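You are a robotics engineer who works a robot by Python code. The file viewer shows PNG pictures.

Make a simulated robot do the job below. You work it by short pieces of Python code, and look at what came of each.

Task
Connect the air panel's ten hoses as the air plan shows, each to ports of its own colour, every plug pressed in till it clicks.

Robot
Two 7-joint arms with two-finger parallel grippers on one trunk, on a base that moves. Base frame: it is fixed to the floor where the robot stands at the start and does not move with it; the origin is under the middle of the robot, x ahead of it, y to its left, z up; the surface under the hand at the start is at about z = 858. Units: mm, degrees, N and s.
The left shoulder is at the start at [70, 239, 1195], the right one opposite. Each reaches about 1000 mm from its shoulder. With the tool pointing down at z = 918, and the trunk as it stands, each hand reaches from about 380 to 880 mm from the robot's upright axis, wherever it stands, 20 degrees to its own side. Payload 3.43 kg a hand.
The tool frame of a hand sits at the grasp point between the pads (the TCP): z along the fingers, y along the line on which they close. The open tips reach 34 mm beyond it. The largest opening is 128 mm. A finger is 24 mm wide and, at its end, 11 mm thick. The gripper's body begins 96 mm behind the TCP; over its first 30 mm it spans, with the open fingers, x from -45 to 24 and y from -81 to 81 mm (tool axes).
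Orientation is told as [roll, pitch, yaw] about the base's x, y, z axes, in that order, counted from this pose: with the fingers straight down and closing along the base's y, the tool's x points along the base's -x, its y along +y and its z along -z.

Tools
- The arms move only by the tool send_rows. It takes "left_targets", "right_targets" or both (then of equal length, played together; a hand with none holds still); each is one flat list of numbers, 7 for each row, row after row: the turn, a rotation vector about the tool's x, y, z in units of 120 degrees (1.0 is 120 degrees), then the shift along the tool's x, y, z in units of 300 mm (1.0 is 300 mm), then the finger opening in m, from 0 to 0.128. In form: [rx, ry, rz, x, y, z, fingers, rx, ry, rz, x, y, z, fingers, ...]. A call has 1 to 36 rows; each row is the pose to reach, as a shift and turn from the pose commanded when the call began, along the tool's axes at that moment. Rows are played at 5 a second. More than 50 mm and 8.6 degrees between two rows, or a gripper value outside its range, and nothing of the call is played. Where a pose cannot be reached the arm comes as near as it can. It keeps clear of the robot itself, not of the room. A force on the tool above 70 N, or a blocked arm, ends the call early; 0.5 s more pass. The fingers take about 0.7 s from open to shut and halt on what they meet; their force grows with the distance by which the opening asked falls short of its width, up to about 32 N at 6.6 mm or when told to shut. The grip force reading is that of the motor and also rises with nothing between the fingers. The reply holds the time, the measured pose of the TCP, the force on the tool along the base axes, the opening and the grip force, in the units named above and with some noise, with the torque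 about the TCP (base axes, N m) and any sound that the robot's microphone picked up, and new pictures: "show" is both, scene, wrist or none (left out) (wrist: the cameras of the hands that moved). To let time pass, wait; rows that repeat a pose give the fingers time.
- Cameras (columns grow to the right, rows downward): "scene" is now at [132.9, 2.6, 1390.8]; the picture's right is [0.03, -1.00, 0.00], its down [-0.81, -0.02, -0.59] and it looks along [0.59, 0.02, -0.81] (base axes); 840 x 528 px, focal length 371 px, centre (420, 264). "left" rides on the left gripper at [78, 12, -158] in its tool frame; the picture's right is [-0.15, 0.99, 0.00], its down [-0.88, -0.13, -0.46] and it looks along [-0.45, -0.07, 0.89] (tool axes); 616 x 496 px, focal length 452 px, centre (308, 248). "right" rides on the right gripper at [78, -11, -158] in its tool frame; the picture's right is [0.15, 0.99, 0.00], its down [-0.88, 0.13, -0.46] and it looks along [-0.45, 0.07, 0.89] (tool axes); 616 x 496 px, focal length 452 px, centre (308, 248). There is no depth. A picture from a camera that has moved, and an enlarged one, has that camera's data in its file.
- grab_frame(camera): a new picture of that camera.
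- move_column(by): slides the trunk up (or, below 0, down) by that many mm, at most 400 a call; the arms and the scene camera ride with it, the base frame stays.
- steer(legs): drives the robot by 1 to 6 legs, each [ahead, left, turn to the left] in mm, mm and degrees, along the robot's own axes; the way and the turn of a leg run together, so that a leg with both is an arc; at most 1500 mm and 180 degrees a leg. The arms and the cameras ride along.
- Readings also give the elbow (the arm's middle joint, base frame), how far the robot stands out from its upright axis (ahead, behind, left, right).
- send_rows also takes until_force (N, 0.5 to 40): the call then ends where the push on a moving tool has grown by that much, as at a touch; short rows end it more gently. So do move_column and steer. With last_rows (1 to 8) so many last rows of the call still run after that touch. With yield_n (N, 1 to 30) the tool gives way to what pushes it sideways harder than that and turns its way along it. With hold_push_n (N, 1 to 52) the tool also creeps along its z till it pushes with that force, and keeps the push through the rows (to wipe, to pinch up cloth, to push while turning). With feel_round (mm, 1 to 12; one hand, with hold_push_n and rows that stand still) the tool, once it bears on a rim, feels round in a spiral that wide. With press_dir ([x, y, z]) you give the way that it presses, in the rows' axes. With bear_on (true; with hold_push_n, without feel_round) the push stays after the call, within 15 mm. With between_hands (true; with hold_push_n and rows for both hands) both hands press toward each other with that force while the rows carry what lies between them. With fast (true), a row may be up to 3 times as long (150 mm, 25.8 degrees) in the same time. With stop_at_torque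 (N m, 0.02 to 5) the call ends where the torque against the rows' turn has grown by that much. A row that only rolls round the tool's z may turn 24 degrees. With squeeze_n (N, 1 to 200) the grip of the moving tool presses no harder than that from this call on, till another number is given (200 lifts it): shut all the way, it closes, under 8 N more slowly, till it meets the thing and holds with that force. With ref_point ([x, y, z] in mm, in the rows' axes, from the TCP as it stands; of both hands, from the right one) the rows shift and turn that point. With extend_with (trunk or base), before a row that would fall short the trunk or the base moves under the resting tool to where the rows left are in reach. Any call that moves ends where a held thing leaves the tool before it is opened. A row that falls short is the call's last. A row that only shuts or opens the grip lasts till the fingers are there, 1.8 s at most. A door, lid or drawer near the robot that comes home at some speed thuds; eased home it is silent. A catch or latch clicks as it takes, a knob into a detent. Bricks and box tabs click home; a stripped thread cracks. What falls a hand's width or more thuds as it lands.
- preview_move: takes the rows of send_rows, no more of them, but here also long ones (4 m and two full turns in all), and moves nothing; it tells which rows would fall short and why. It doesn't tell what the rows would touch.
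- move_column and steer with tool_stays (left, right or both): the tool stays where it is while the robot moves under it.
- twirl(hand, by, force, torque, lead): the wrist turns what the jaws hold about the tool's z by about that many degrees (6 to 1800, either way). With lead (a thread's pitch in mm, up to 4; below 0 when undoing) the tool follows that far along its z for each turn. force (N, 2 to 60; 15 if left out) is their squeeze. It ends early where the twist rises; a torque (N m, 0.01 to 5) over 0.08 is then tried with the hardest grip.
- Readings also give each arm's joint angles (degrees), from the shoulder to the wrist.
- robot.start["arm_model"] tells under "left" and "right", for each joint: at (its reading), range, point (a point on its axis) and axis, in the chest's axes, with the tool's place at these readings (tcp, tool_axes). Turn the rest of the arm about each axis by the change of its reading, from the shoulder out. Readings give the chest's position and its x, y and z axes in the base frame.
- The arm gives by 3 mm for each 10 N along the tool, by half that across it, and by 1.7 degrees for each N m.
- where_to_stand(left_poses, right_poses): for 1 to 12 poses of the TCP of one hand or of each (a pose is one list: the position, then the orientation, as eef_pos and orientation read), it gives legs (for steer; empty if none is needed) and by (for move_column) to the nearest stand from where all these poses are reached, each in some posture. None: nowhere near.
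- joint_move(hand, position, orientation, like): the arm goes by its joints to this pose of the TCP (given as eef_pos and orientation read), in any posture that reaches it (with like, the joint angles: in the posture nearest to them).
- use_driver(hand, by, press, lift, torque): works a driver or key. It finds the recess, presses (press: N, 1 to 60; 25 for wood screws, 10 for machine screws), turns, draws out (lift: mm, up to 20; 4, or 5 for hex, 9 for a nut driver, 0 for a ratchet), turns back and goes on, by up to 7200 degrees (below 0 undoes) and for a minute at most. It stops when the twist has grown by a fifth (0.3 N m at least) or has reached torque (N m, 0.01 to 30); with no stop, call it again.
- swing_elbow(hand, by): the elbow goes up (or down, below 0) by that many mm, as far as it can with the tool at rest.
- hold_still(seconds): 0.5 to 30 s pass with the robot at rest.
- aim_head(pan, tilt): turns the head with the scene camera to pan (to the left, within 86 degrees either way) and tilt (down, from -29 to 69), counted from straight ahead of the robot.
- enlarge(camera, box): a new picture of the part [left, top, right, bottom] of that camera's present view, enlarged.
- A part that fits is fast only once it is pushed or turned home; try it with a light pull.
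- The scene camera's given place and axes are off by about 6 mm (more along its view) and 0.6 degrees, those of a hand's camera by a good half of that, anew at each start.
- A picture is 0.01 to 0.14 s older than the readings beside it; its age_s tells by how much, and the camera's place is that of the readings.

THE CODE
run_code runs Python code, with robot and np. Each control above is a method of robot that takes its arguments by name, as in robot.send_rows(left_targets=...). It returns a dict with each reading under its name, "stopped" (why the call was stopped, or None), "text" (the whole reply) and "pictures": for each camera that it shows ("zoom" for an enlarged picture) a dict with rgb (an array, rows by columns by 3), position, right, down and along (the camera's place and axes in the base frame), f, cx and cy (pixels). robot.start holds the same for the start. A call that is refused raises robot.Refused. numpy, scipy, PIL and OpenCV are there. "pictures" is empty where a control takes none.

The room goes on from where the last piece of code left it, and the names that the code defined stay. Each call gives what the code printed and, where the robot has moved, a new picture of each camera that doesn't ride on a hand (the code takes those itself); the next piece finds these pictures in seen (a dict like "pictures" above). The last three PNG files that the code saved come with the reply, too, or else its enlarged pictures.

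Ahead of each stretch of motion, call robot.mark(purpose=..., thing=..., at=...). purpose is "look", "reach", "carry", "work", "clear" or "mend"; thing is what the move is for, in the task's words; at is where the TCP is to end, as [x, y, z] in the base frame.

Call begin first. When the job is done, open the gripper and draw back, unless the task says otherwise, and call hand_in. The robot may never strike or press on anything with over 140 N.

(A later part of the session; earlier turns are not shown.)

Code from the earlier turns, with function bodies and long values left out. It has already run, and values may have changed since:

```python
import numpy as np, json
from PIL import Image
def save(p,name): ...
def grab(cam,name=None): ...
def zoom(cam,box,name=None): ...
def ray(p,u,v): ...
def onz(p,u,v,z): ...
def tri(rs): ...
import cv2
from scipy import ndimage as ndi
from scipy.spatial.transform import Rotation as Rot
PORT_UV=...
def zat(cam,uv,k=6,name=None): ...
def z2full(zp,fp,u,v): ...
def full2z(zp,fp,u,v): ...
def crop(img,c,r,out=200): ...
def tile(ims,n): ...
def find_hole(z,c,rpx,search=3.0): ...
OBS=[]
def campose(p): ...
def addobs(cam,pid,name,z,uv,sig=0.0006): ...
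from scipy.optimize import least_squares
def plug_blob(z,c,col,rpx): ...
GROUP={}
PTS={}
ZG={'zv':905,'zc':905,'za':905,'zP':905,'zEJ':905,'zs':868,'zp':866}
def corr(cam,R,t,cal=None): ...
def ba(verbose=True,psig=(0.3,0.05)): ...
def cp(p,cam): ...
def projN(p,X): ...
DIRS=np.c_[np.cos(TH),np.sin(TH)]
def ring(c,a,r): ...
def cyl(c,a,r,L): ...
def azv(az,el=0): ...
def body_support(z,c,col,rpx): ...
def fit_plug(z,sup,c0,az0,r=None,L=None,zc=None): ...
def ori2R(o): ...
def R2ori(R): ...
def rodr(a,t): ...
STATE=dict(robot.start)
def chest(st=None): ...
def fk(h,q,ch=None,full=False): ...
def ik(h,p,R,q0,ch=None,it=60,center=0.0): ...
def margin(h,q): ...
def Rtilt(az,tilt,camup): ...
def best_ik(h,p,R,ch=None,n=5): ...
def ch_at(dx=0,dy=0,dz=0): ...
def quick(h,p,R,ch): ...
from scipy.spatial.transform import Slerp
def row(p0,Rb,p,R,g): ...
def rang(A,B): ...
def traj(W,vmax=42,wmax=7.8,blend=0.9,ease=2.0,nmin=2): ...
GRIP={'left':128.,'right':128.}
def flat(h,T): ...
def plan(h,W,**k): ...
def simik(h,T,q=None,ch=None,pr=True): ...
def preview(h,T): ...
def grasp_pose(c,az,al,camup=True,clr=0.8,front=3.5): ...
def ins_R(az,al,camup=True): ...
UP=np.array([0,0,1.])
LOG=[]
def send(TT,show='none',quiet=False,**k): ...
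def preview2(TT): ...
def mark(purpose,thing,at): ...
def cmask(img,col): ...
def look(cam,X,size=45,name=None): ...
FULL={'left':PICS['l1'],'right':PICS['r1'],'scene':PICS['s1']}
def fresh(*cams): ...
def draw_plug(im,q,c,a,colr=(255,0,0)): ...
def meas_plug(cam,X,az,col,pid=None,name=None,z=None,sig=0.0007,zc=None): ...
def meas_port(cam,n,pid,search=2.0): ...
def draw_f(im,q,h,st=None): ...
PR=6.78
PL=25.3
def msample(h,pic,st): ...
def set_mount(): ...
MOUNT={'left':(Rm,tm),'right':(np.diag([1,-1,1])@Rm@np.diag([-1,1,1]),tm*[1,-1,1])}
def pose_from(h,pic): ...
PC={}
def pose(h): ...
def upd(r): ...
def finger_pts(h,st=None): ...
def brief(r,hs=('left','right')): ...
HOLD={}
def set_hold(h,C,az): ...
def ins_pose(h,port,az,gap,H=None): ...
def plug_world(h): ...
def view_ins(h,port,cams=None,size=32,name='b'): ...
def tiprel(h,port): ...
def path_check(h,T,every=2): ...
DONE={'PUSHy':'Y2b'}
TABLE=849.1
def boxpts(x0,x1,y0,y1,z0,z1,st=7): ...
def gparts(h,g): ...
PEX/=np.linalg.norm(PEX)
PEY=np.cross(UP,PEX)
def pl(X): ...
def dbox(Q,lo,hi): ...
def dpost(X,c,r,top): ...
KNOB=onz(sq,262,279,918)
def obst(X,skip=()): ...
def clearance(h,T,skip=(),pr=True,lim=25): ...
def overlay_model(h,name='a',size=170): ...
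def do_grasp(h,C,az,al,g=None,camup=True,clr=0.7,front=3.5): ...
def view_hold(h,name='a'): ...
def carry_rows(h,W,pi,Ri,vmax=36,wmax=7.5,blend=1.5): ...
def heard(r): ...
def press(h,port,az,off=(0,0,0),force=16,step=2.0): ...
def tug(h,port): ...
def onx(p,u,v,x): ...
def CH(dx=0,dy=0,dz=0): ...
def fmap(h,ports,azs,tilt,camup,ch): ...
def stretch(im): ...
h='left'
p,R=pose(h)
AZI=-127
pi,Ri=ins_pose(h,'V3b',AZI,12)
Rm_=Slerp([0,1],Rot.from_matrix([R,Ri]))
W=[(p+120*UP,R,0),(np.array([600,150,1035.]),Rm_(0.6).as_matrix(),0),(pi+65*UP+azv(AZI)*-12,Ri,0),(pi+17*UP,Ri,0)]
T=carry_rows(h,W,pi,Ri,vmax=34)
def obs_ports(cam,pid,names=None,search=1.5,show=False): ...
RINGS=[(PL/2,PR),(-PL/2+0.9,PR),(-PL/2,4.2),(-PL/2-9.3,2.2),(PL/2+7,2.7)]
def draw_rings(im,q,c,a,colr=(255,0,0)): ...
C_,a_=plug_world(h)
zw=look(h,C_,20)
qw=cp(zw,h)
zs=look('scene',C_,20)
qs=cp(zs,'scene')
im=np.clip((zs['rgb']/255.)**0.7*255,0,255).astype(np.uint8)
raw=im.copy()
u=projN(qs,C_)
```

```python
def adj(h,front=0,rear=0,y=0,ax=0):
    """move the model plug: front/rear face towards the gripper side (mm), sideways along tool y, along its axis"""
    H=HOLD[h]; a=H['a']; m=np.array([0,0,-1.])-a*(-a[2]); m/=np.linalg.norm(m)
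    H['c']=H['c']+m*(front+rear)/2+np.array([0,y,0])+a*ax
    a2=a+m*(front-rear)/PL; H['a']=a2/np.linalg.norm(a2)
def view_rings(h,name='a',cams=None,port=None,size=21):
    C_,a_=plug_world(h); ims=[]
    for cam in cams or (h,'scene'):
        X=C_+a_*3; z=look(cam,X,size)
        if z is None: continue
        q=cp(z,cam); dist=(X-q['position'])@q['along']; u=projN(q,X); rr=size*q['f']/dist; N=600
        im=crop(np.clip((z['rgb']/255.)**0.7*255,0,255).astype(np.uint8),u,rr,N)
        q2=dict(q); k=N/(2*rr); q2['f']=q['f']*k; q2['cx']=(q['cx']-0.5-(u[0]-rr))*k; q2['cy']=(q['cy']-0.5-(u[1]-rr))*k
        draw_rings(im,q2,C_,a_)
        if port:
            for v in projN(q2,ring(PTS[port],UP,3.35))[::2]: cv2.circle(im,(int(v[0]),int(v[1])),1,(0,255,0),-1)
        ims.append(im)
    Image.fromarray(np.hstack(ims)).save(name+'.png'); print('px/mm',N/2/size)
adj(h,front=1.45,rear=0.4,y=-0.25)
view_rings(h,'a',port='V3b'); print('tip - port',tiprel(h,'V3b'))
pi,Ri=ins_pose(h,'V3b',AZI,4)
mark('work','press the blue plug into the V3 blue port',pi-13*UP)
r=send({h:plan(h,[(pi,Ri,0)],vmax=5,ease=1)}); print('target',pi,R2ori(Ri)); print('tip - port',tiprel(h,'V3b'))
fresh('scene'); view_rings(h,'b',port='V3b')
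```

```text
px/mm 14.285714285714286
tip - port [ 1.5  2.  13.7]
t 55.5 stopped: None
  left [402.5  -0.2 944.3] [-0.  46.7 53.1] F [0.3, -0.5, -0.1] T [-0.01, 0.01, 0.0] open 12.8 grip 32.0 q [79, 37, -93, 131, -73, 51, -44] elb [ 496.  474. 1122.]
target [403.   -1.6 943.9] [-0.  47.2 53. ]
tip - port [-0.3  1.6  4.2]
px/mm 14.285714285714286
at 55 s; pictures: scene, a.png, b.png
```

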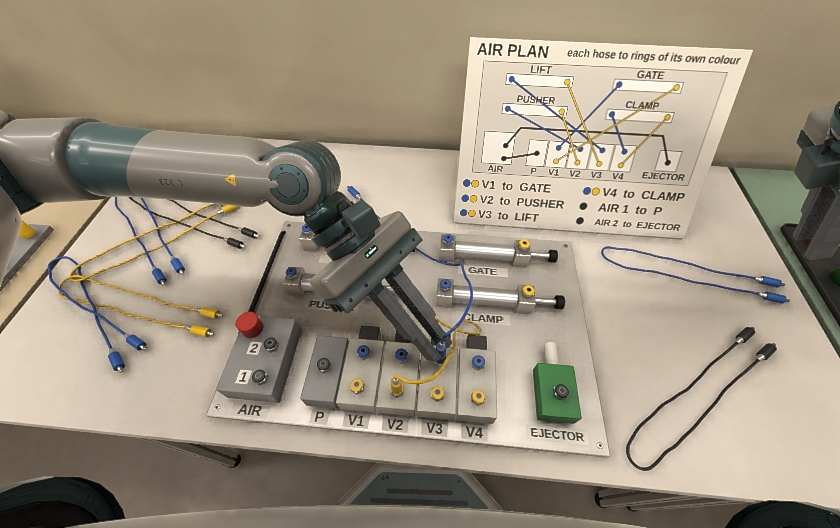

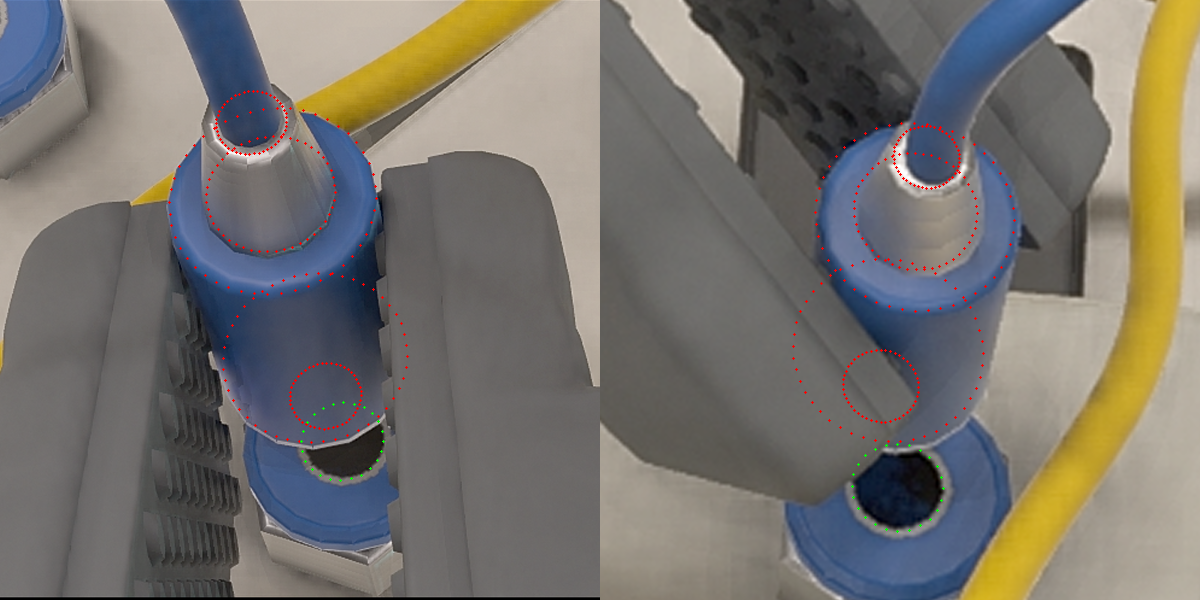

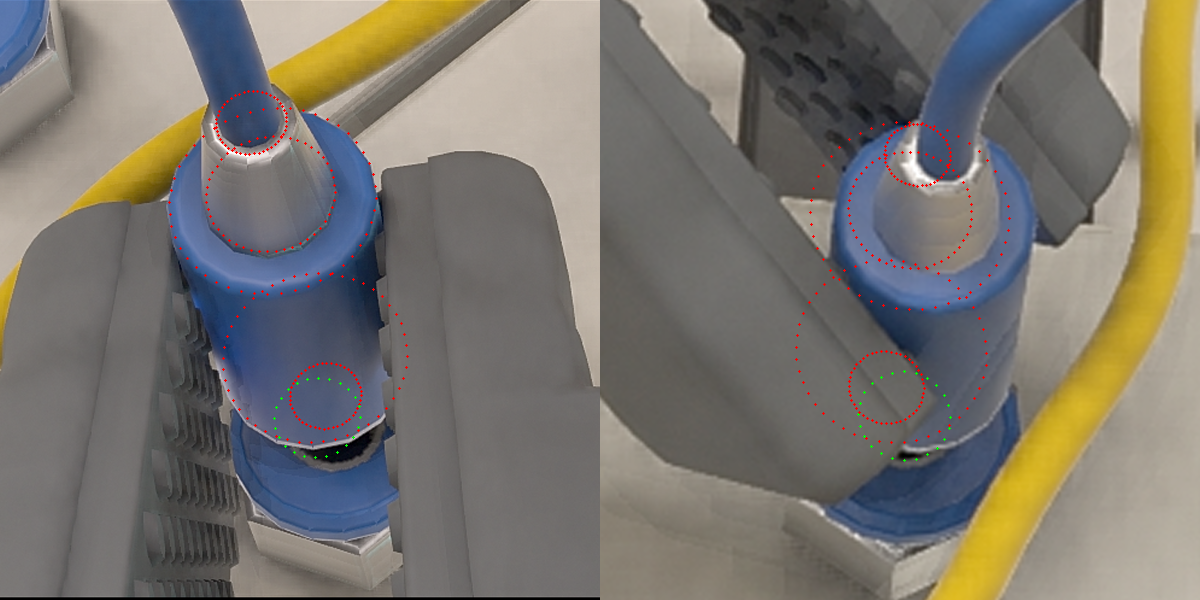

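```python
FIX={}
_cp0=cp
def cp(p,cam):
    q=_cp0(p,cam); f=FIX.get(cam)
    if f is not None and np.allclose(p['position'],f[0]):
        dR,dt,c=f[1:]; q['position']=dR@(q['position']-c)+c+dt
        for k in('right','down','along'): q[k]=dR@q[k]
    return q
def fix_pose(cam,names=None,pr=True,search=1.6):
    FIX.pop(cam,None)
    if cam!='scene': PC.pop(cam,None); p,R=pose(cam); c=p
    else: FULL[cam]=grab(cam); c=FULL[cam]['position']
    q0=_cp0(FULL[cam],cam); X=[];U=[];S=[];N=[]
    for n in names or [n for n in list(PORT_UV)+['scrFL','scrFR','scrNL','scrNR'] if n not in DONE]:
        z=look(cam,PTS[n],25)
        if z is None: continue
        q=_cp0(z,cam); dist=(PTS[n]-q['position'])@q['along']; rr=2.0 if n.startswith('scr') else 3.35
        r=find_hole(z,projN(q,PTS[n]),rr*q['f']/dist,search*3.35/rr)
        if r: X.append(PTS[n]);U.append([(r[0][0]-z['cx'])/z['f'],(r[0][1]-z['cy'])/z['f']]);S.append(0.22/dist);N.append(n)
    if not X: print('no fix'); return
    X=np.array(X);U=np.array(U);S=np.array(S); Rc=np.c_[q0['right'],q0['down'],q0['along']]
    sp=(0.9,0.12) if cam!='scene' else (0.4,0.05)
    def f(x):
        dR=Rot.from_rotvec(x[3:],degrees=True).as_matrix(); w=(X-(dR@(q0['position']-c)+c+x[:3]))@(dR@Rc)
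        return np.r_[((w[:,:2]/w[:,2:]-U)/S[:,None]).ravel(),x[:3]/sp[0],x[3:]/sp[1]]
    s=least_squares(f,np.zeros(6),loss='soft_l1',f_scale=2); x=s.x; dR=Rot.from_rotvec(x[3:],degrees=True).as_matrix()
    FIX[cam]=(np.array(FULL[cam]['position']),dR,x[:3],c)
    if cam!='scene': PC[cam]=(p+x[:3],dR@R)
    if pr: print('fix',cam,x[:3],np.round(x[3:],2).tolist(),N,'res',np.abs(s.fun[:-6]).reshape(-1,2).max(1).round(1).tolist())
print(STATE['left_eef_pos'],STATE['left_orientation'],pose(h)[0])
fix_pose(h); fix_pose('scene'); print('tip - port',tiprel(h,'V3b')); view_rings(h,'a',port='V3b')
```

```text
[403.2, -2.6, 944.3] [-0.2, 46.7, 53.0] [402.5  -0.2 944.3]
fix left [ 0.6 -1.4 -0.1] [-0.03, -0.02, 0.03] ['CLAMPb', 'V4b', 'V1y', 'V3y', 'V4y', 'EJ'] res [0.1, 0.1, 0.2, 0.1, 0.1, 0.1]
fix scene [ 0.  -0.  -0.1] [0.0, 0.0, -0.01] ['LIFTb', 'PUSHb', 'GATEb', 'GATEy', 'CLAMPb', 'CLAMPy', 'V1b', 'V2b', 'V4b', 'V1y', 'V3y', 'V4y', 'P', 'A2', 'A1', 'EJ', 'scrFL', 'scrFR', 'scrNL', 'scrNR'] res [1.4, 0.3, 0.2, 0.1, 0.4, 0.2, 0.2, 0.1, 0.2, 0.2, 0.1, 0.1, 0.1, 0.2, 0.3, 0.0, 0.0, 0.5, 0.1, 0.2]
tip - port [0.3 0.2 4.1]
px/mm 14.285714285714286
at 55 s; pictures: a.png
```

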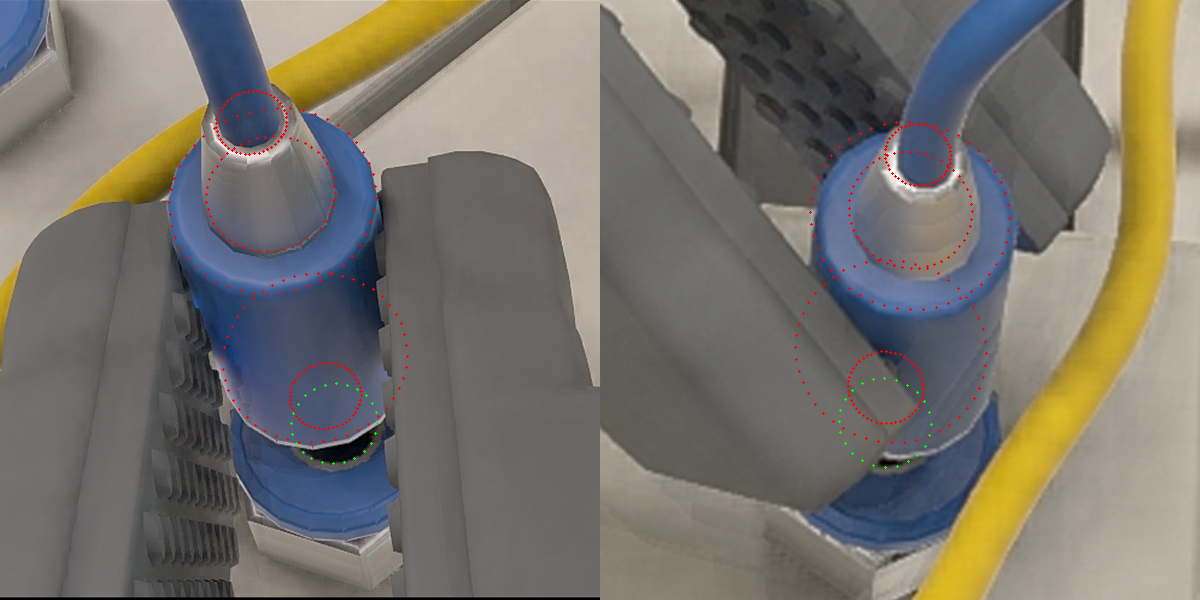

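```python
PRED={}
def pose(h):
    if h not in PC:
        FULL[h]=grab(h); pc,Rc=pose_from(h,FULL[h]); m=(pc+np.array(STATE[h+'_eef_pos']))/2
        if PRED.get(h) is not None:
            pp,sg=PRED[h]; w=0.25/(0.25+sg**2); m=m+(pp-m)*w
        PC[h]=(m,Rc); FIX[h]=(np.array(FULL[h]['position']),np.eye(3),m-pc,pc)
    return PC[h][0].copy(),PC[h][1].copy()
def fix_pose(cam,names=None,pr=True,search=1.6):
    if cam!='scene':
        pe,_=pose(cam); p,R=pose_from(cam,FULL[cam]); c=p; x0=pe-p
    else: FULL[cam]=grab(cam); c=FULL[cam]['position']; x0=np.zeros(3)
    q0=_cp0(FULL[cam],cam); X=[];U=[];S=[];N=[]
    for n in names or [n for n in list(PORT_UV)+['scrFL','scrFR','scrNL','scrNR'] if n not in DONE]:
        if n in('A1','A2') and cam!='scene' and not ZA_OK: continue
        z=look(cam,PTS[n],25)
        if z is None: continue
        q=cp(z,cam); dist=(PTS[n]-q['position'])@q['along']; rr=2.0 if n.startswith('scr') else 3.35
        r=find_hole(z,projN(q,PTS[n]),rr*q['f']/dist,0.9*3.35/rr)
        if r: X.append(PTS[n]);U.append([(r[0][0]-z['cx'])/z['f'],(r[0][1]-z['cy'])/z['f']]);S.append(0.22/dist);N.append(n)
    if not X: print('no fix',cam); return
    X=np.array(X);U=np.array(U);S=np.array(S); Rc=np.c_[q0['right'],q0['down'],q0['along']]
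    sp=(0.6,0.05) if cam!='scene' else (0.4,0.05)
    def f(x):
        dR=Rot.from_rotvec(x[3:],degrees=True).as_matrix(); w=(X-(dR@(q0['position']-c)+c+x[:3]))@(dR@Rc)
        return np.r_[((w[:,:2]/w[:,2:]-U)/S[:,None]).ravel(),(x[:3]-x0)/sp[0],x[3:]/sp[1]]
    s=least_squares(f,np.r_[x0,0,0,0],loss='soft_l1',f_scale=3); x=s.x; dR=Rot.from_rotvec(x[3:],degrees=True).as_matrix()
    FIX[cam]=(np.array(FULL[cam]['position']),dR,x[:3],c)
    if cam!='scene': PC[cam]=(p+x[:3],dR@R)
    if pr: print('fix',cam,x[:3]-x0,np.round(x[3:],2).tolist(),N if cam!='scene' else len(N),'res',np.abs(s.fun[:-6]).max().round(1))
ZA_OK=False
def send(TT,show='none',quiet=False,**k):
    n=max(len(T) for T in TT.values()); assert n<=36,n
    a={}; pred={}
    for h in ('left','right'):
        if h in PC and h not in TT: pred[h]=(PC[h][0],0.7)
    for h,T in TT.items():
        T=list(T)+[T[-1]]*(n-len(T)); a[h+'_targets']=flat(h,T); GRIP[h]=T[-1][2]
        pred[h]=(T[-1][0],0.4+0.004*np.linalg.norm(T[-1][0]-pose(h)[0]))
    if show!='none': a['show']=show
    r=upd(robot.send_rows(**a,**k)); LOG.append({kk:v for kk,v in r.items() if kk!='pictures'})
    PRED.clear()
    if not r['stopped'] and not k.get('contact'): PRED.update(pred)
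    if not quiet: brief(r,list(TT))
    return r
def tug(h,port):
    p,R=pose(h); d0=tiprel(h,port)
    r=send({h:[(p+UP*1.2,R,0)]+[(p+UP*2.4,R,0)]*3},quiet=True); PRED.clear(); d=tiprel(h,port)
    print('tug: mean force',r.get(h+'_mean force'),'rise %.1f'%(d[2]-d0[2]),heard(r)); return r
r,d=press(h,'V3b',AZI)
if heard(r) and d[2]<-7.5: tug(h,'V3b'); DONE['V3b']='B1b'
fix_pose('scene'); fix_pose(h); view_rings(h,'a',port='V3b')
```

```text
t 58.1 stopped: stopped in row 11 (left hand): the force on the tool changed by as much as was asked; the commanded pose now lies on the row's line, as far along as the tool got
  left [403.5  -2.3 932. ] [ 0.2 47.4 52.7] F [-0.5, 1.2, 0.6] T [0.09, 0.04, -0.05] open 12.8 grip 31.9 q [77, 37, -93, 130, -72, 51, -46] elb [ 492.  470. 1111.]
  >> heard: snap
tip - port [ 0.1 -0.7 -7.7] ['heard: snap']
tug: mean force [-0.28, 2.27, -7.03] rise -0.0 []
fix scene [-0. -0. -0.] [0.01, 0.01, 0.0] 20 res 0.4
fix left [0.1 0.9 0.1] [0.01, 0.01, -0.02] ['CLAMPb', 'V2b', 'V4b', 'V1y', 'V3y', 'V4y', 'EJ'] res 8.0
px/mm 14.285714285714286
at 59 s; pictures: scene, a.png
```

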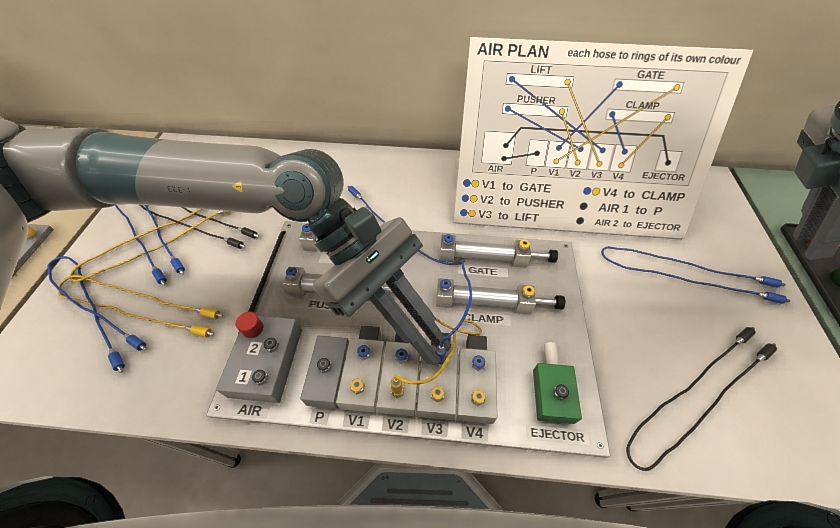

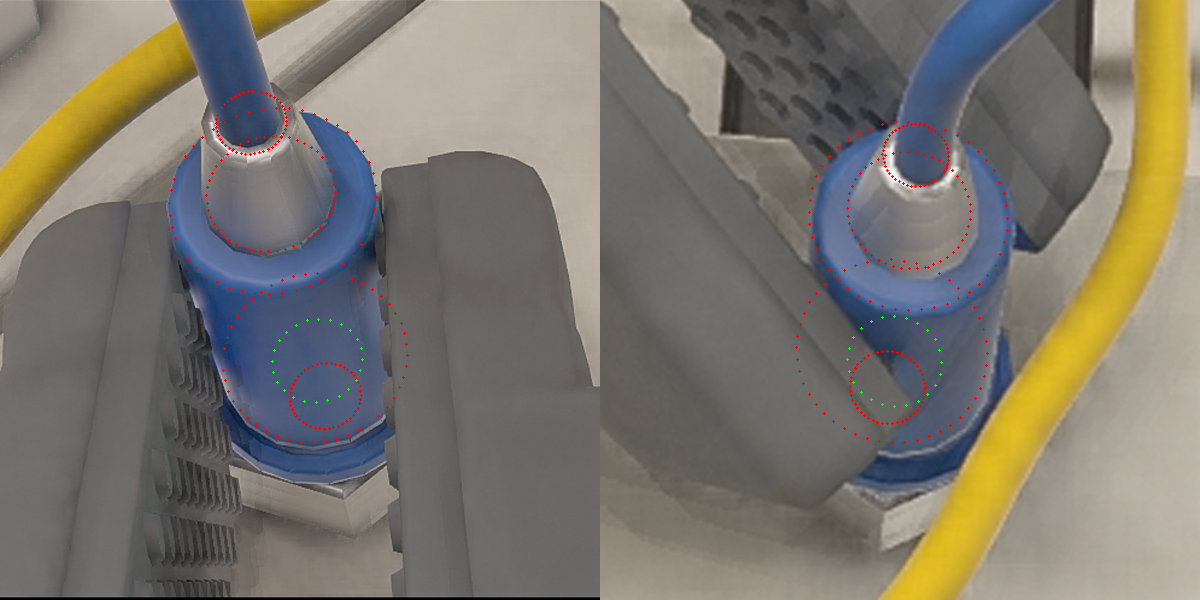

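```python
def find_plug(uv,az,col,cam='scene',z=None,name='b'):
    q=cp(FULL[cam],cam); X=onz(q,*uv,ZG['zp'] if z is None else z)
    m=meas_plug(cam,X,az,col); m=meas_plug(cam,m[0],m[1],col)
    print('plug',m[0],'az %.1f'%m[1],'res %.2f'%m[2]); Image.fromarray(cv2.resize(m[3],None,fx=2,fy=2)).save(name+'.png'); return m[0],m[1]
C,az=find_plug((353,191),35,'b')
zoom('scene',[300,170,580,346],'a');
```

```text
plug [745.3 146.2 856.1] az 41.0 res 0.53
at 59 s; pictures: b.png, a.png
```

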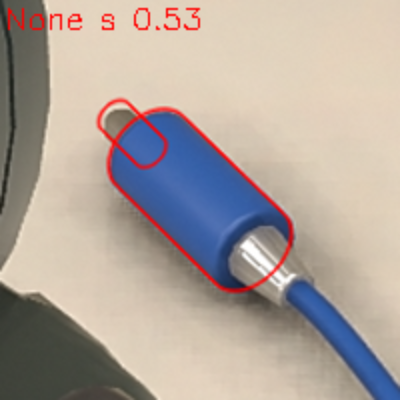

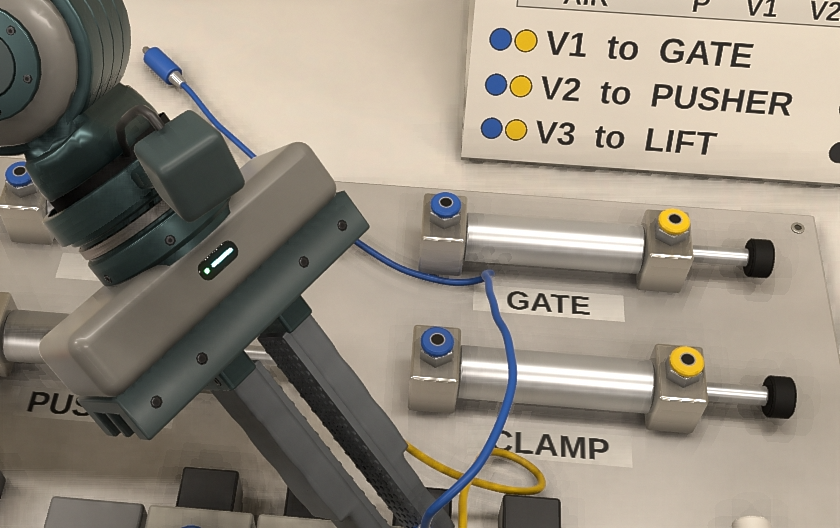

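```python
def gparts(h,g):
    f=np.vstack([boxpts(-12,12,g/2,g/2+11,14,34,4),boxpts(-12,12,g/2,g/2+18,-30,14,5),boxpts(-13,13,g/2,g/2+25,-96,-30,6)])
    c=MOUNT[h][1]+boxpts(-18,18,-18,18,-28,4)@MOUNT[h][0].T
    return dict(fing=np.vstack([f,f*[1,-1,1]]),body=np.vstack([boxpts(-26,26,-68,68,-160,-96),boxpts(-48,-20,-22,22,-165,-112),boxpts(-42,42,-42,42,-205,-160,10)]),cam=c)
def leave_rows(h,W,g=24,back=80,down=1.2,vmax=36,wmax=7.6,blend=1.4):
    p,R=pose(h); p1=p-UP*down
    return [(p1,R,g),(p1,R,g)]+traj([(p1,R,g),(p1-R[:,2]*back,R,g)]+list(W),vmax=vmax,wmax=wmax,blend=blend)
def check(h,T,skip=(),lim=25):
    simik(h,T); L=clearance(h,T,skip=skip,lim=lim); pv=preview(h,T[:36]); print('  ',pv); return pv.startswith('every') and (not L or L[0][0]>0) and len(T)<=36
AL=43; CU=False
pg,Rg,ct,at=grasp_pose(C,az,AL,CU); clearance(h,[(pg,Rg,26)],lim=40)
T=leave_rows(h,[(pg+140*UP-azv(az)*15,Rg,26),(pg+75*UP,Rg,26),(pg+30*UP,Rg,26)],down=2)
ok=check(h,T,skip=('V3b',)); path_check(h,T,3)
if ok:
    mark('reach','blue hose for V3 to LIFT, second plug',pg)
    r=send({h:T}); print('target',T[-1][0]); save(FULL[h],'a.png'); fix_pose('scene')
    C,az=find_plug(projN(cp(FULL['scene'],'scene'),C),az,'b',name='c')
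    z=look(h,C+[0,0,10],40); q=cp(z,h); im=z['rgb'].copy(); draw_f(im,q,h); draw_plug(im,q,C,azv(az)); Image.fromarray(im).save('b.png')
```

```text
clear: [(0.8, 'fing', 'table', 0), (33.0, 'cam', 'LIFTy', 0), (39.6, 'cam', 'LIFTcyl', 0)]
n 22 err 0.0 worst 15 [76, 37, -93, 129, -72, 52, -48] end [99, 15, -120, 104, -120, 90, -44]
  clear: [(8.3, 'fing', 'valves', 0), (13.6, 'fing', 'V2b', 0), (19.6, 'fing', 'PUSHy', 8), (20.1, 'fing', 'V3y', 0)]
   every row is in reach
   tcp [403.5  -1.5 930.2] low tip z 898 cam [ 433.3   55.8 1094.6]
   tcp [419.   18.6 953.6] low tip z 922 cam [ 448.8   76.  1118.1]
   tcp [477.5  55.9 989.7] low tip z 955 cam [ 483.3   86.4 1163.6]
   tcp [545.3  75.1 998.9] low tip z 962 cam [ 505.9   58.  1170.3]
   tcp [ 613.1   94.4 1008.2] low tip z 972 cam [ 530.6   35.3 1152.8]
   tcp [ 681.   113.6 1017.5] low tip z 982 cam [ 563.7   24.5 1115. ]
   tcp [728.1 131.1 981.4] low tip z 948 cam [ 596.3   31.7 1044.3]
   tcp [732.3 134.8 913. ] low tip z 880 cam [600.5  35.3 975.8]
   tcp [732.3 134.8 913. ] low tip z 880 cam [600.5  35.3 975.8]
t 64.0 stopped: None
  left [731.5 136.  915.2] [ -0.1 -42.9  41.3] F [0.4, -0.1, 0.5] T [0.01, 0.03, 0.0] open 25.5 grip 0.0 q [99, 15, -119, 105, -121, 91, -44] elb [ 556.  327. 1247.]
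  >> heard: pop
target [732.3 134.8 913. ]
fix scene [ 0.  -0.  -0.1] [0.0, 0.01, -0.0] 21 res 0.5
plug [744.7 145.7 856.1] az 41.7 res 1.52
at 64 s; pictures: scene, a.png, c.png, b.png
```

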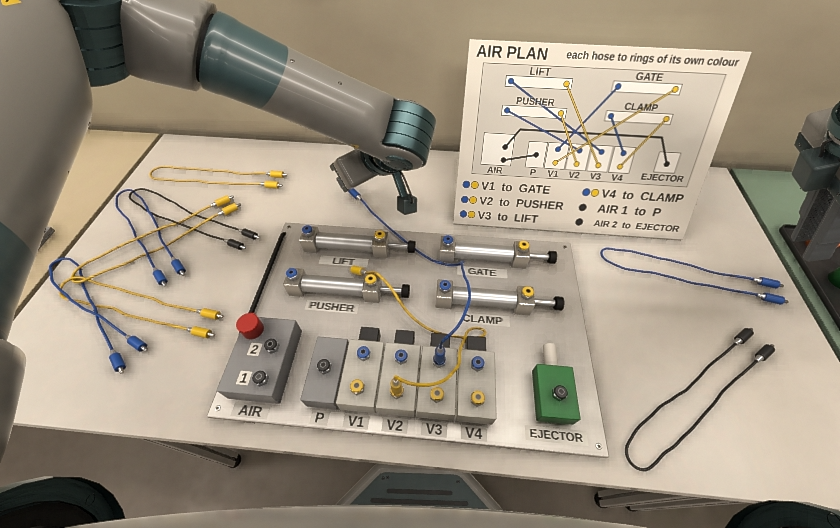

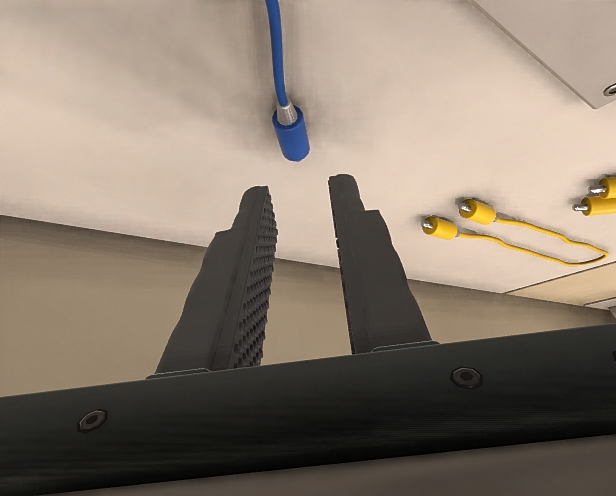

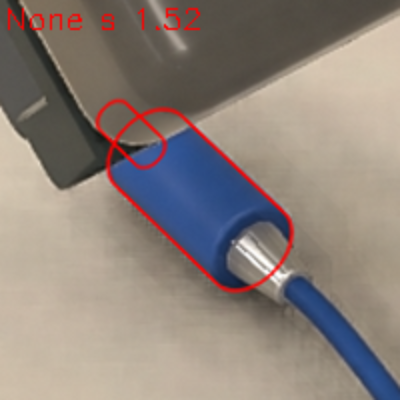

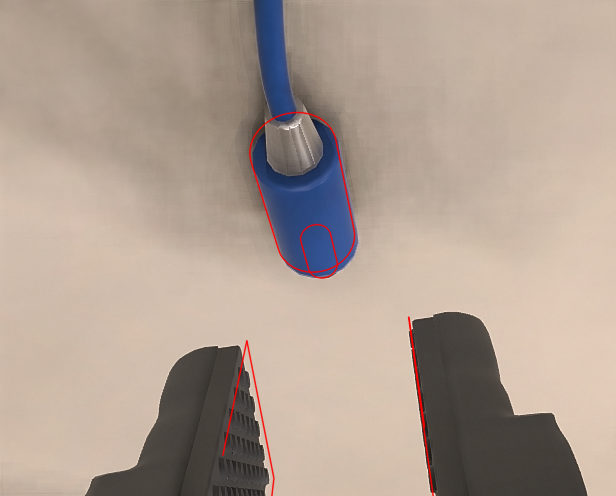

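```python
DONE.pop('PUSHy')
zoom('scene',[310,225,450,313],'a'); zoom('scene',[350,290,520,420],'b'); zoom('scene',[270,180,570,420],'c');
```

```text
at 64 s; pictures: a.png, b.png, c.png
```

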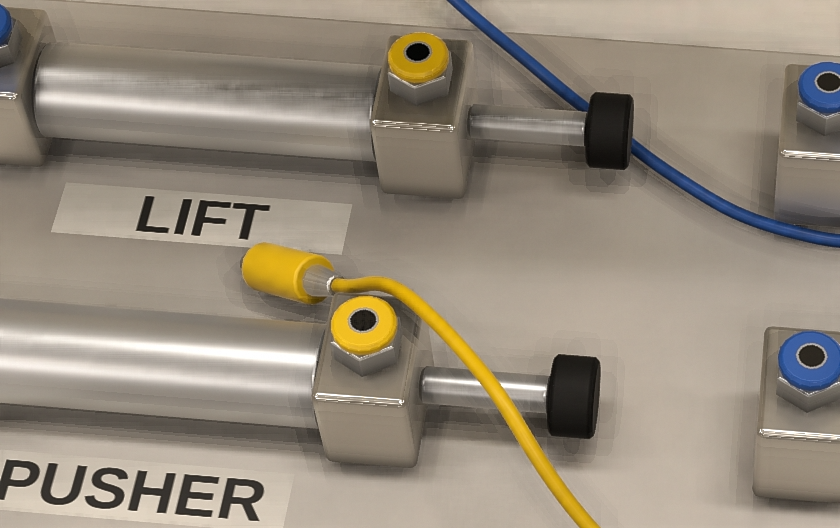

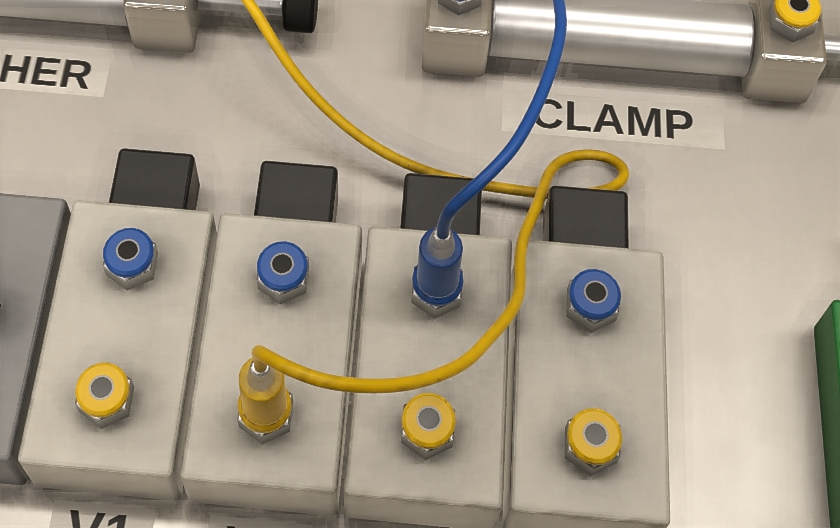

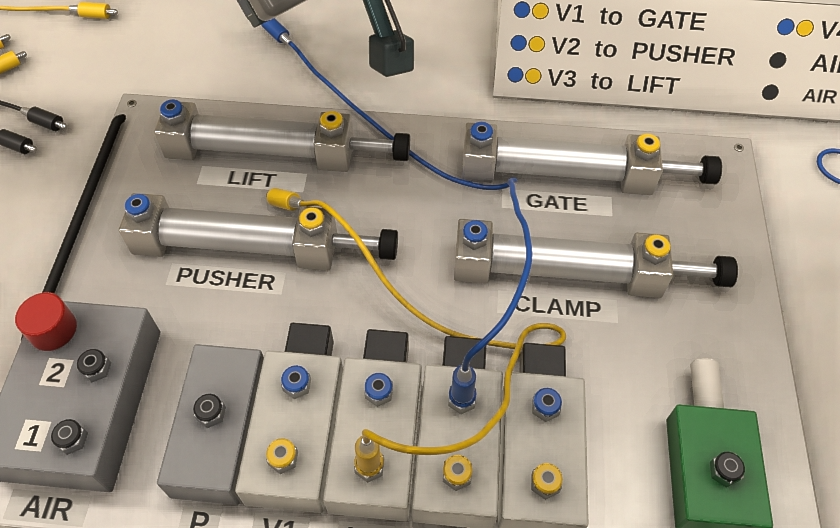

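```python
sq=cp(FULL['scene'],'scene'); X=onz(sq,357,270,868)
zs=look('scene',X,25); qs=cp(zs,'scene'); dist=(X-qs['position'])@qs['along']
sup,cc=body_support(zs,projN(qs,X),'y',PR*qs['f']/dist)
def body_pts(c,a): return np.vstack([ring(c+a*PL/2,a,PR),ring(c-a*(PL/2-0.9),a,PR),ring(c-a*PL/2,a,PR-0.8)])
for zc in (862,866,870,875,880,890):
    f=lambda x: (projN(qs,body_pts(np.array([x[0],x[1],zc]),azv(x[2],x[3])))@DIRS.T).max(0)-sup
    s=least_squares(f,[X[0],X[1],70,-25],loss='soft_l1'); x=s.x; c=np.array([x[0],x[1],zc]); a=azv(x[2],x[3])
    print(zc,x,round(np.sqrt((s.fun**2).mean()),2),'lowest',min(body_pts(c,a)[:,2].min(),ring(c+a*21,a,2)[:,2].min()).round(1),'panel',pl(c)-pl(PTS['PUSHy']))
    if zc==870: im=zs['rgb'].copy(); draw_rings(im,qs,c,a); Image.fromarray(crop(im,projN(qs,c),130,700)).save('a.png')
```

```text
862 [554.  114.1  52.4 -33.5] 2.23 lowest 848.7 panel [ 40.6  33.7 -41.5]
866 [551.2 113.2  51.7 -34.1] 2.2 lowest 852.6 panel [ 37.9  32.6 -37.5]
870 [548.5 112.4  51.  -34.7] 2.17 lowest 856.4 panel [ 35.2  31.6 -33.5]
875 [545.1 111.3  50.  -35.3] 2.14 lowest 861.2 panel [ 31.9  30.3 -28.5]
880 [541.7 110.2  49.2 -36.1] 2.11 lowest 866.0 panel [ 28.6  29.  -23.5]
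890 [534.9 108.   47.6 -37.6] 2.05 lowest 875.6 panel [ 21.9  26.4 -13.5]
at 64 s; pictures: a.png
```

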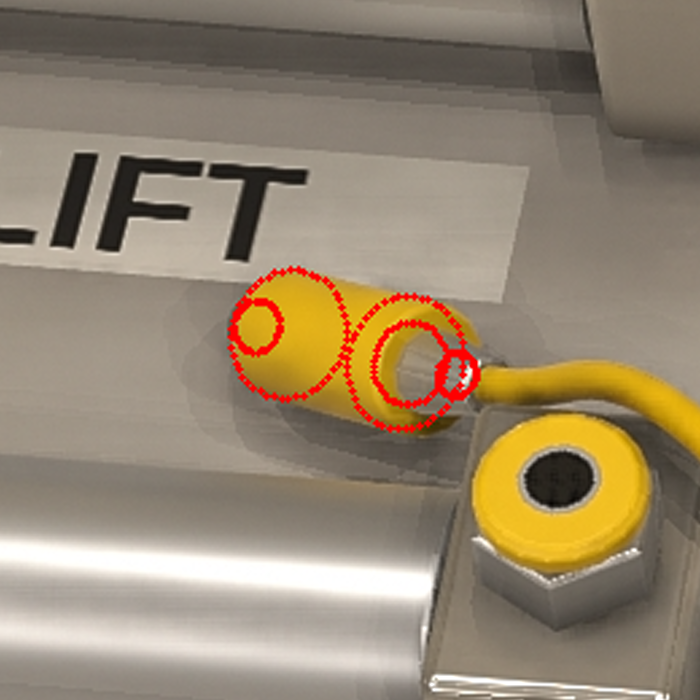

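```python
TH2=np.linspace(0,2*np.pi,120,endpoint=False)
def ring2(c,a,r):
    u=np.cross(a,[0.13,0.21,1.0] if abs(a[2])<.9 else [1,0,0]);u/=np.linalg.norm(u);v=np.cross(a,u)
    return c+r*(np.outer(np.cos(TH2),u)+np.outer(np.sin(TH2),v))
RINGS=[(PL/2,PR),(-PL/2+0.9,PR),(-PL/2,4.3),(-PL/2-9.3,2.7),(PL/2+7,2.7)]
def model_support(q,c,a):
    U=projN(q,np.vstack([ring2(c+a*PL/2,a,PR),ring2(c-a*(PL/2-0.9),a,PR),ring2(c-a*PL/2,a,PR-0.8)]))
    v=q['position']-c
    occ=None
    if v@a<-PL/2: occ=np.vstack([ring(c-a*PL/2,a,4.3),ring(c-a*(PL/2+9.3),a,2.7)])
    elif v@a>PL/2: occ=np.vstack([ring(c+a*PL/2,a,2.7),ring(c+a*(PL/2+7.5),a,2.7),ring(c+a*(PL/2+9),a,1.5)])
    S=U@DIRS.T; w=np.ones(len(DIRS))
    if occ is not None:
        so=(projN(q,occ)@DIRS.T).max(0); ins=(so[None]-S).min(1)   # >0 inside the occluder
        k=q['f']/np.linalg.norm(v); w=1/(1+np.exp(np.clip((ins[S.argmax(0)]+0.5*k)/(0.25*k),-30,30)))
    return S.max(0),w
def fit_plug2(q,sup,c0,az0,zc,el=0.,free_el=False):
    x=np.array([c0[0],c0[1],az0,el],float); k=q['f']/np.linalg.norm(q['position']-np.array([c0[0],c0[1],zc]))
    for it in range(3):
        w=model_support(q,np.array([x[0],x[1],zc]),azv(x[2],x[3]))[1]
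        f=lambda x: np.r_[(model_support(q,np.array([x[0],x[1],zc]),azv(x[2],x[3]))[0]-sup)*w/k,(x[3]-el)*(1e-3 if free_el else 10)]
        s=least_squares(f,x,loss='soft_l1',f_scale=0.15); x=s.x
    return x,np.sqrt((s.fun[:-1]**2).sum()/w.sum())
def meas_plug(cam,X,az,col,pid=None,name=None,z=None,sig=0.0007,zc=None,el=0.,free_el=False):
    z=z or look(cam,X,30)
    if z is None: return None
    q=cp(z,cam); dist=(np.array(X)-q['position'])@q['along']; c=projN(q,X); rpx=PR*q['f']/dist
    s=body_support(z,c,col,rpx)
    if s is None: return None
    zc=X[2] if zc is None else zc
    x,e=fit_plug2(q,s[0],onz(q,*s[1],zc),az,zc,el,free_el)
    C=np.array([x[0],x[1],zc]); u=projN(q,C); rr=26*q['f']/dist; N=400
    im=crop(z['rgb'],u,rr,N); q2=dict(q); k=N/(2*rr); q2['f']=q['f']*k; q2['cx']=(q['cx']-0.5-(u[0]-rr))*k; q2['cy']=(q['cy']-0.5-(u[1]-rr))*k
    draw_rings(im,q2,C,azv(x[2],x[3])); cv2.putText(im,'%s %s %.2f'%(name,cam[0],e),(2,14),0,0.5,(255,0,0),1)
    return C,x[2],e,im,x[3]
def find_plug(uv,az,col,cam='scene',z=None,name='b',free_el=False):
    q=cp(FULL[cam],cam); X=onz(q,*uv,ZG['zp'] if z is None else z) if len(uv)==2 else np.array(uv)
    m=meas_plug(cam,X,az,col,free_el=free_el)
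    print('plug',cam,m[0],'az %.1f'%m[1],'res %.2f'%m[2],'el %.1f'%m[4]); Image.fromarray(m[3]).save(name+'.png'); return m[0],m[1]
ims=[]
for zc in (865,869,875):
    m=meas_plug('scene',np.array([548,112,zc]),60,'y',el=-28,free_el=True); c=m[0]; a=azv(m[1],m[4])
    print(zc,c,m[1],m[4],m[2],'lowest',min(body_pts(c,a)[:,2].min(),ring(c+a*21,a,2)[:,2].min()).round(1),'panel',pl(c)-pl(PTS['PUSHy'])); ims.append(m[3])
Image.fromarray(np.hstack(ims)).save('a.png')
CB,azB=find_plug(np.array([745,146,856.1]),41,'b',cam='left')
```

```text
865 [551.7 112.9 865. ] 54.388264115141155 -31.001063111585715 0.2209798263842456 lowest 852.5 panel [ 38.4  32.3 -38.5]
869 [549. 112. 869.] 53.67075215303804 -31.77485930962135 0.2137627269705604 lowest 856.2 panel [ 35.8  31.3 -34.5]
875 [544.9 110.9 875. ] 51.40226941931698 -33.55153964606394 0.2049123397295302 lowest 861.7 panel [ 31.7  29.9 -28.5]
plug left [745.9 147.1 856.1] az 42.1 res 0.35 el -0.0
at 64 s; pictures: a.png, b.png
```

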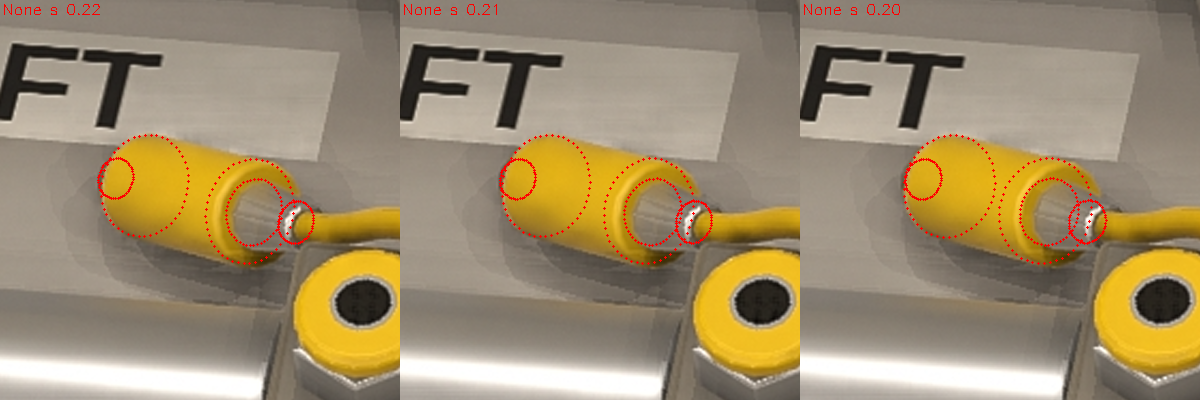

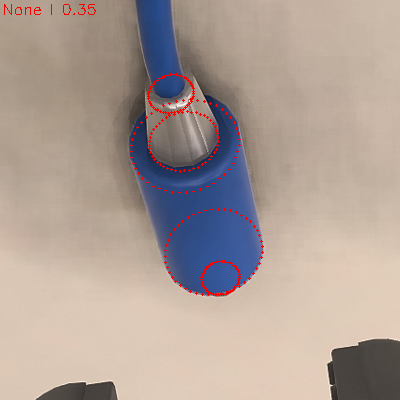

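```python
zq=cp(zoom('scene',[310,225,450,313]),'scene')
def tang(u,v):
    o,d=ray(zq,u,v); n=np.cross(d,PEY); n/=np.linalg.norm(n); return n,o
for nm,pts in (('PUSHy',((200,308),(200,420))),('LIFTy',((200,52),(200,148)))):
    (n1,o),(n2,_)=tang(*pts[0]),tang(*pts[1]); P=PTS[nm].copy(); P[2]=0
    zc=-((P-o)@(n1+n2))/((n1+n2)[2]); P[2]=zc; print(nm,'axis z',zc,'r',(P-o)@n1)
def onplane(q,u,v,P,n):
    o,d=ray(q,u,v); return o+d*((P-o)@n)/(d@n)
for uv in ((315,398),(418,403),(328,460),(415,465)):
    print([ (pl(onplane(zq,*uv,PTS['PUSHy']-PEX*w,PEX))-pl(PTS['PUSHy'])*[1,1,0]).round(1).tolist() for w in (12,14)])
```

```text
PUSHy axis z 875.5877582127798 r -14.88617887667266
LIFTy axis z 874.5612216316592 r -13.943564393731371
[[-12.0, 13.0, 882.9], [-14.0, 12.2, 886.3]]
[[-12.0, -14.3, 884.6], [-14.0, -14.9, 888.0]]
[[-12.0, 13.5, 850.3], [-14.0, 12.7, 853.9]]
[[-12.0, -10.6, 851.5], [-14.0, -11.2, 855.1]]
at 64 s; pictures: 500_zoom.png
```

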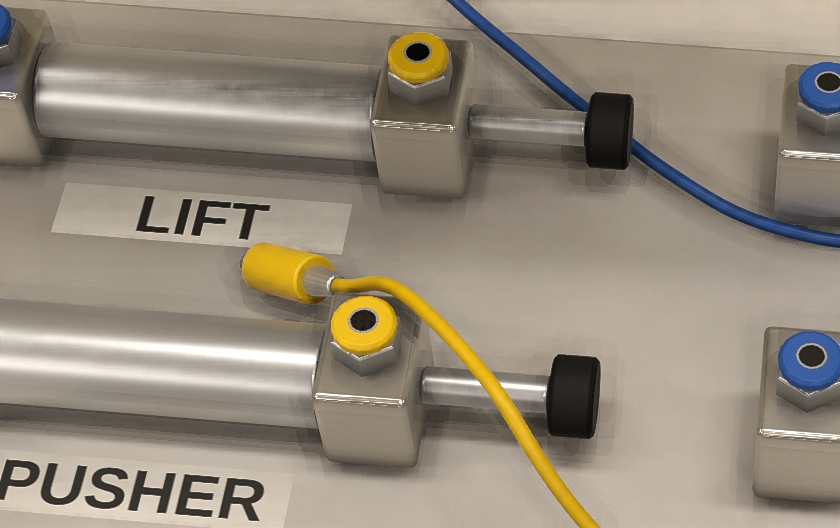

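```python
def obst(X,skip=()):
    Q=pl(X); o={}
    for n in ('LIFT','PUSH','GATE','CLAMP'):
        b=pl(PTS[n+'b'])
        rad=np.hypot(Q[:,0]-b[0],Q[:,2]-875); ax=np.maximum(Q[:,1]-b[1],b[1]-125-Q[:,1])
        d=np.c_[rad-15,ax]; o[n+'cyl']=np.linalg.norm(np.maximum(d,0),axis=1)+np.minimum(d.max(1),0)
        o[n+'blk']=np.minimum(dbox(Q,[b[0]-16,b[1]-13.5,800],[b[0]+16,b[1]+13.5,891.5]),dbox(Q,[b[0]-16,b[1]-138.5,800],[b[0]+16,b[1]-111.5,891.5]))
        o[n+'rod']=dbox(Q,[b[0]-11,b[1]-196,800],[b[0]+11,b[1]-138,886])
    a=pl(PTS['V4y']); b=pl(PTS['P']); o['valves']=dbox(Q,[a[0]-25,a[1]-27,800],[a[0]+85,b[1]+24,890])
    a=pl(PTS['A1']); o['air']=dbox(Q,[a[0]-26,a[1]-30,800],[a[0]+72,a[1]+50,895]); o['knob']=dpost(X,KNOB,18,922)
    a=pl(PTS['EJ']); o['ej']=dbox(Q,[a[0]-36,a[1]-25,800],[a[0]+65,a[1]+30,888])
    a=pl(PTS['scrNR']); b=pl(PTS['scrFL']); o['plate']=dbox(Q,[a[0]-13,a[1]-13,800],[b[0]+13,b[1]+13,857])
    for n in PORT_UV:
        if n in skip: continue
        o[n]=dpost(X,PTS[n],10,PTS[n][2])
        if n in DONE:
            o[n]=np.minimum(o[n],dpost(X,PTS[n],7,PTS[n][2]+36))
            o['arch'+n]=np.linalg.norm(X-(PTS[n]+UP*50),axis=1)-25
    e1=np.array([190,-6,245.]);e1/=np.linalg.norm(e1); e2=np.array([-.035,-1,0]); e3=np.cross(e1,e2); B=(X-np.array([662,-57,851.]))@np.c_[e1,e2,e3]
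    o['plan']=dbox(B,[0,0,-8],[320,420,8]); o['table']=X[:,2]-TABLE
    return o
def grasp_gen(c,az,el,beta,camup,cx=4.5,cz=30,yoff=0):
    tilt=90+el-beta; R=Rtilt(az,tilt,camup); ct=np.array([-cx if camup else cx,yoff,cz])
    return c-R@ct,R
CF=np.array([549,112,869.3]); 
for azg in (54,62,70):
  for beta in (42,48,54):
    p_,R_=grasp_gen(CF,azg,-32,beta,False); L=clearance('left',[(p_,R_,21)],pr=False); print(azg,beta,L[:4])
```

```text
54 42 [(-5.7, 'fing', 'PUSHcyl', 0), (6.4, 'fing', 'plate', 0), (11.8, 'fing', 'PUSHblk', 0), (12.6, 'fing', 'LIFTcyl', 0)]
54 48 [(-4.3, 'fing', 'PUSHcyl', 0), (7.1, 'fing', 'plate', 0), (11.5, 'fing', 'LIFTcyl', 0), (13.6, 'fing', 'LIFTblk', 0)]
54 54 [(-3.0, 'fing', 'PUSHcyl', 0), (7.8, 'fing', 'plate', 0), (9.9, 'fing', 'LIFTcyl', 0), (13.5, 'fing', 'LIFTblk', 0)]
62 42 [(-5.9, 'fing', 'PUSHcyl', 0), (6.4, 'fing', 'plate', 0), (10.1, 'fing', 'PUSHblk', 0), (12.7, 'fing', 'LIFTcyl', 0)]
62 48 [(-4.7, 'fing', 'PUSHcyl', 0), (7.1, 'fing', 'plate', 0), (11.3, 'fing', 'LIFTcyl', 0), (12.7, 'fing', 'PUSHblk', 0)]
62 54 [(-3.5, 'fing', 'PUSHcyl', 0), (7.8, 'fing', 'plate', 0), (9.9, 'fing', 'LIFTcyl', 0), (13.9, 'fing', 'LIFTblk', 0)]
70 42 [(-5.9, 'fing', 'PUSHcyl', 0), (6.4, 'fing', 'plate', 0), (8.5, 'fing', 'PUSHblk', 0), (12.1, 'fing', 'PUSHy', 0)]
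70 48 [(-4.7, 'fing', 'PUSHcyl', 0), (7.1, 'fing', 'plate', 0), (11.0, 'fing', 'PUSHblk', 0), (11.6, 'fing', 'LIFTcyl', 0)]
70 54 [(-3.6, 'fing', 'PUSHcyl', 0), (7.8, 'fing', 'plate', 0), (10.4, 'fing', 'LIFTcyl', 0), (13.6, 'fing', 'LIFTblk', 0)]
at 64 s; pictures: none, as the robot has not moved
```

```python
h='left'; p,R=pose(h); z=zoom('left',[300,160,450,360],'a'); q=cp(z,'left'); fq=cp(FULL['left'],'left')
im=z['rgb'].astype(float).mean(2); g=STATE['left_opening']/2
prof=[]
for zz in (33,30,25,20,15,12,10,8,6,4,0,-5,-10,-20,-30):
    ys=np.arange(g+3,g+35,0.2); U=projN(q,p+np.c_[np.full_like(ys,11),ys,np.full_like(ys,zz)]@R.T)
    v=ndi.map_coordinates(im,[U[:,1]-.5,U[:,0]-.5],order=1); k=np.argmax(v>(v[:5].mean()+v[-5:].mean())/2); prof.append((zz,round(float(ys[k]-g),1)))
print(prof)
```

```text
[(33, 10.0), (30, 11.0), (25, 11.4), (20, 11.4), (15, 11.4), (12, 11.4), (10, 11.2), (8, 11.2), (6, 11.2), (4, 11.0), (0, 11.4), (-5, 11.4), (-10, 16.2), (-20, 16.6), (-30, 16.6)]
at 64 s; pictures: a.png
```

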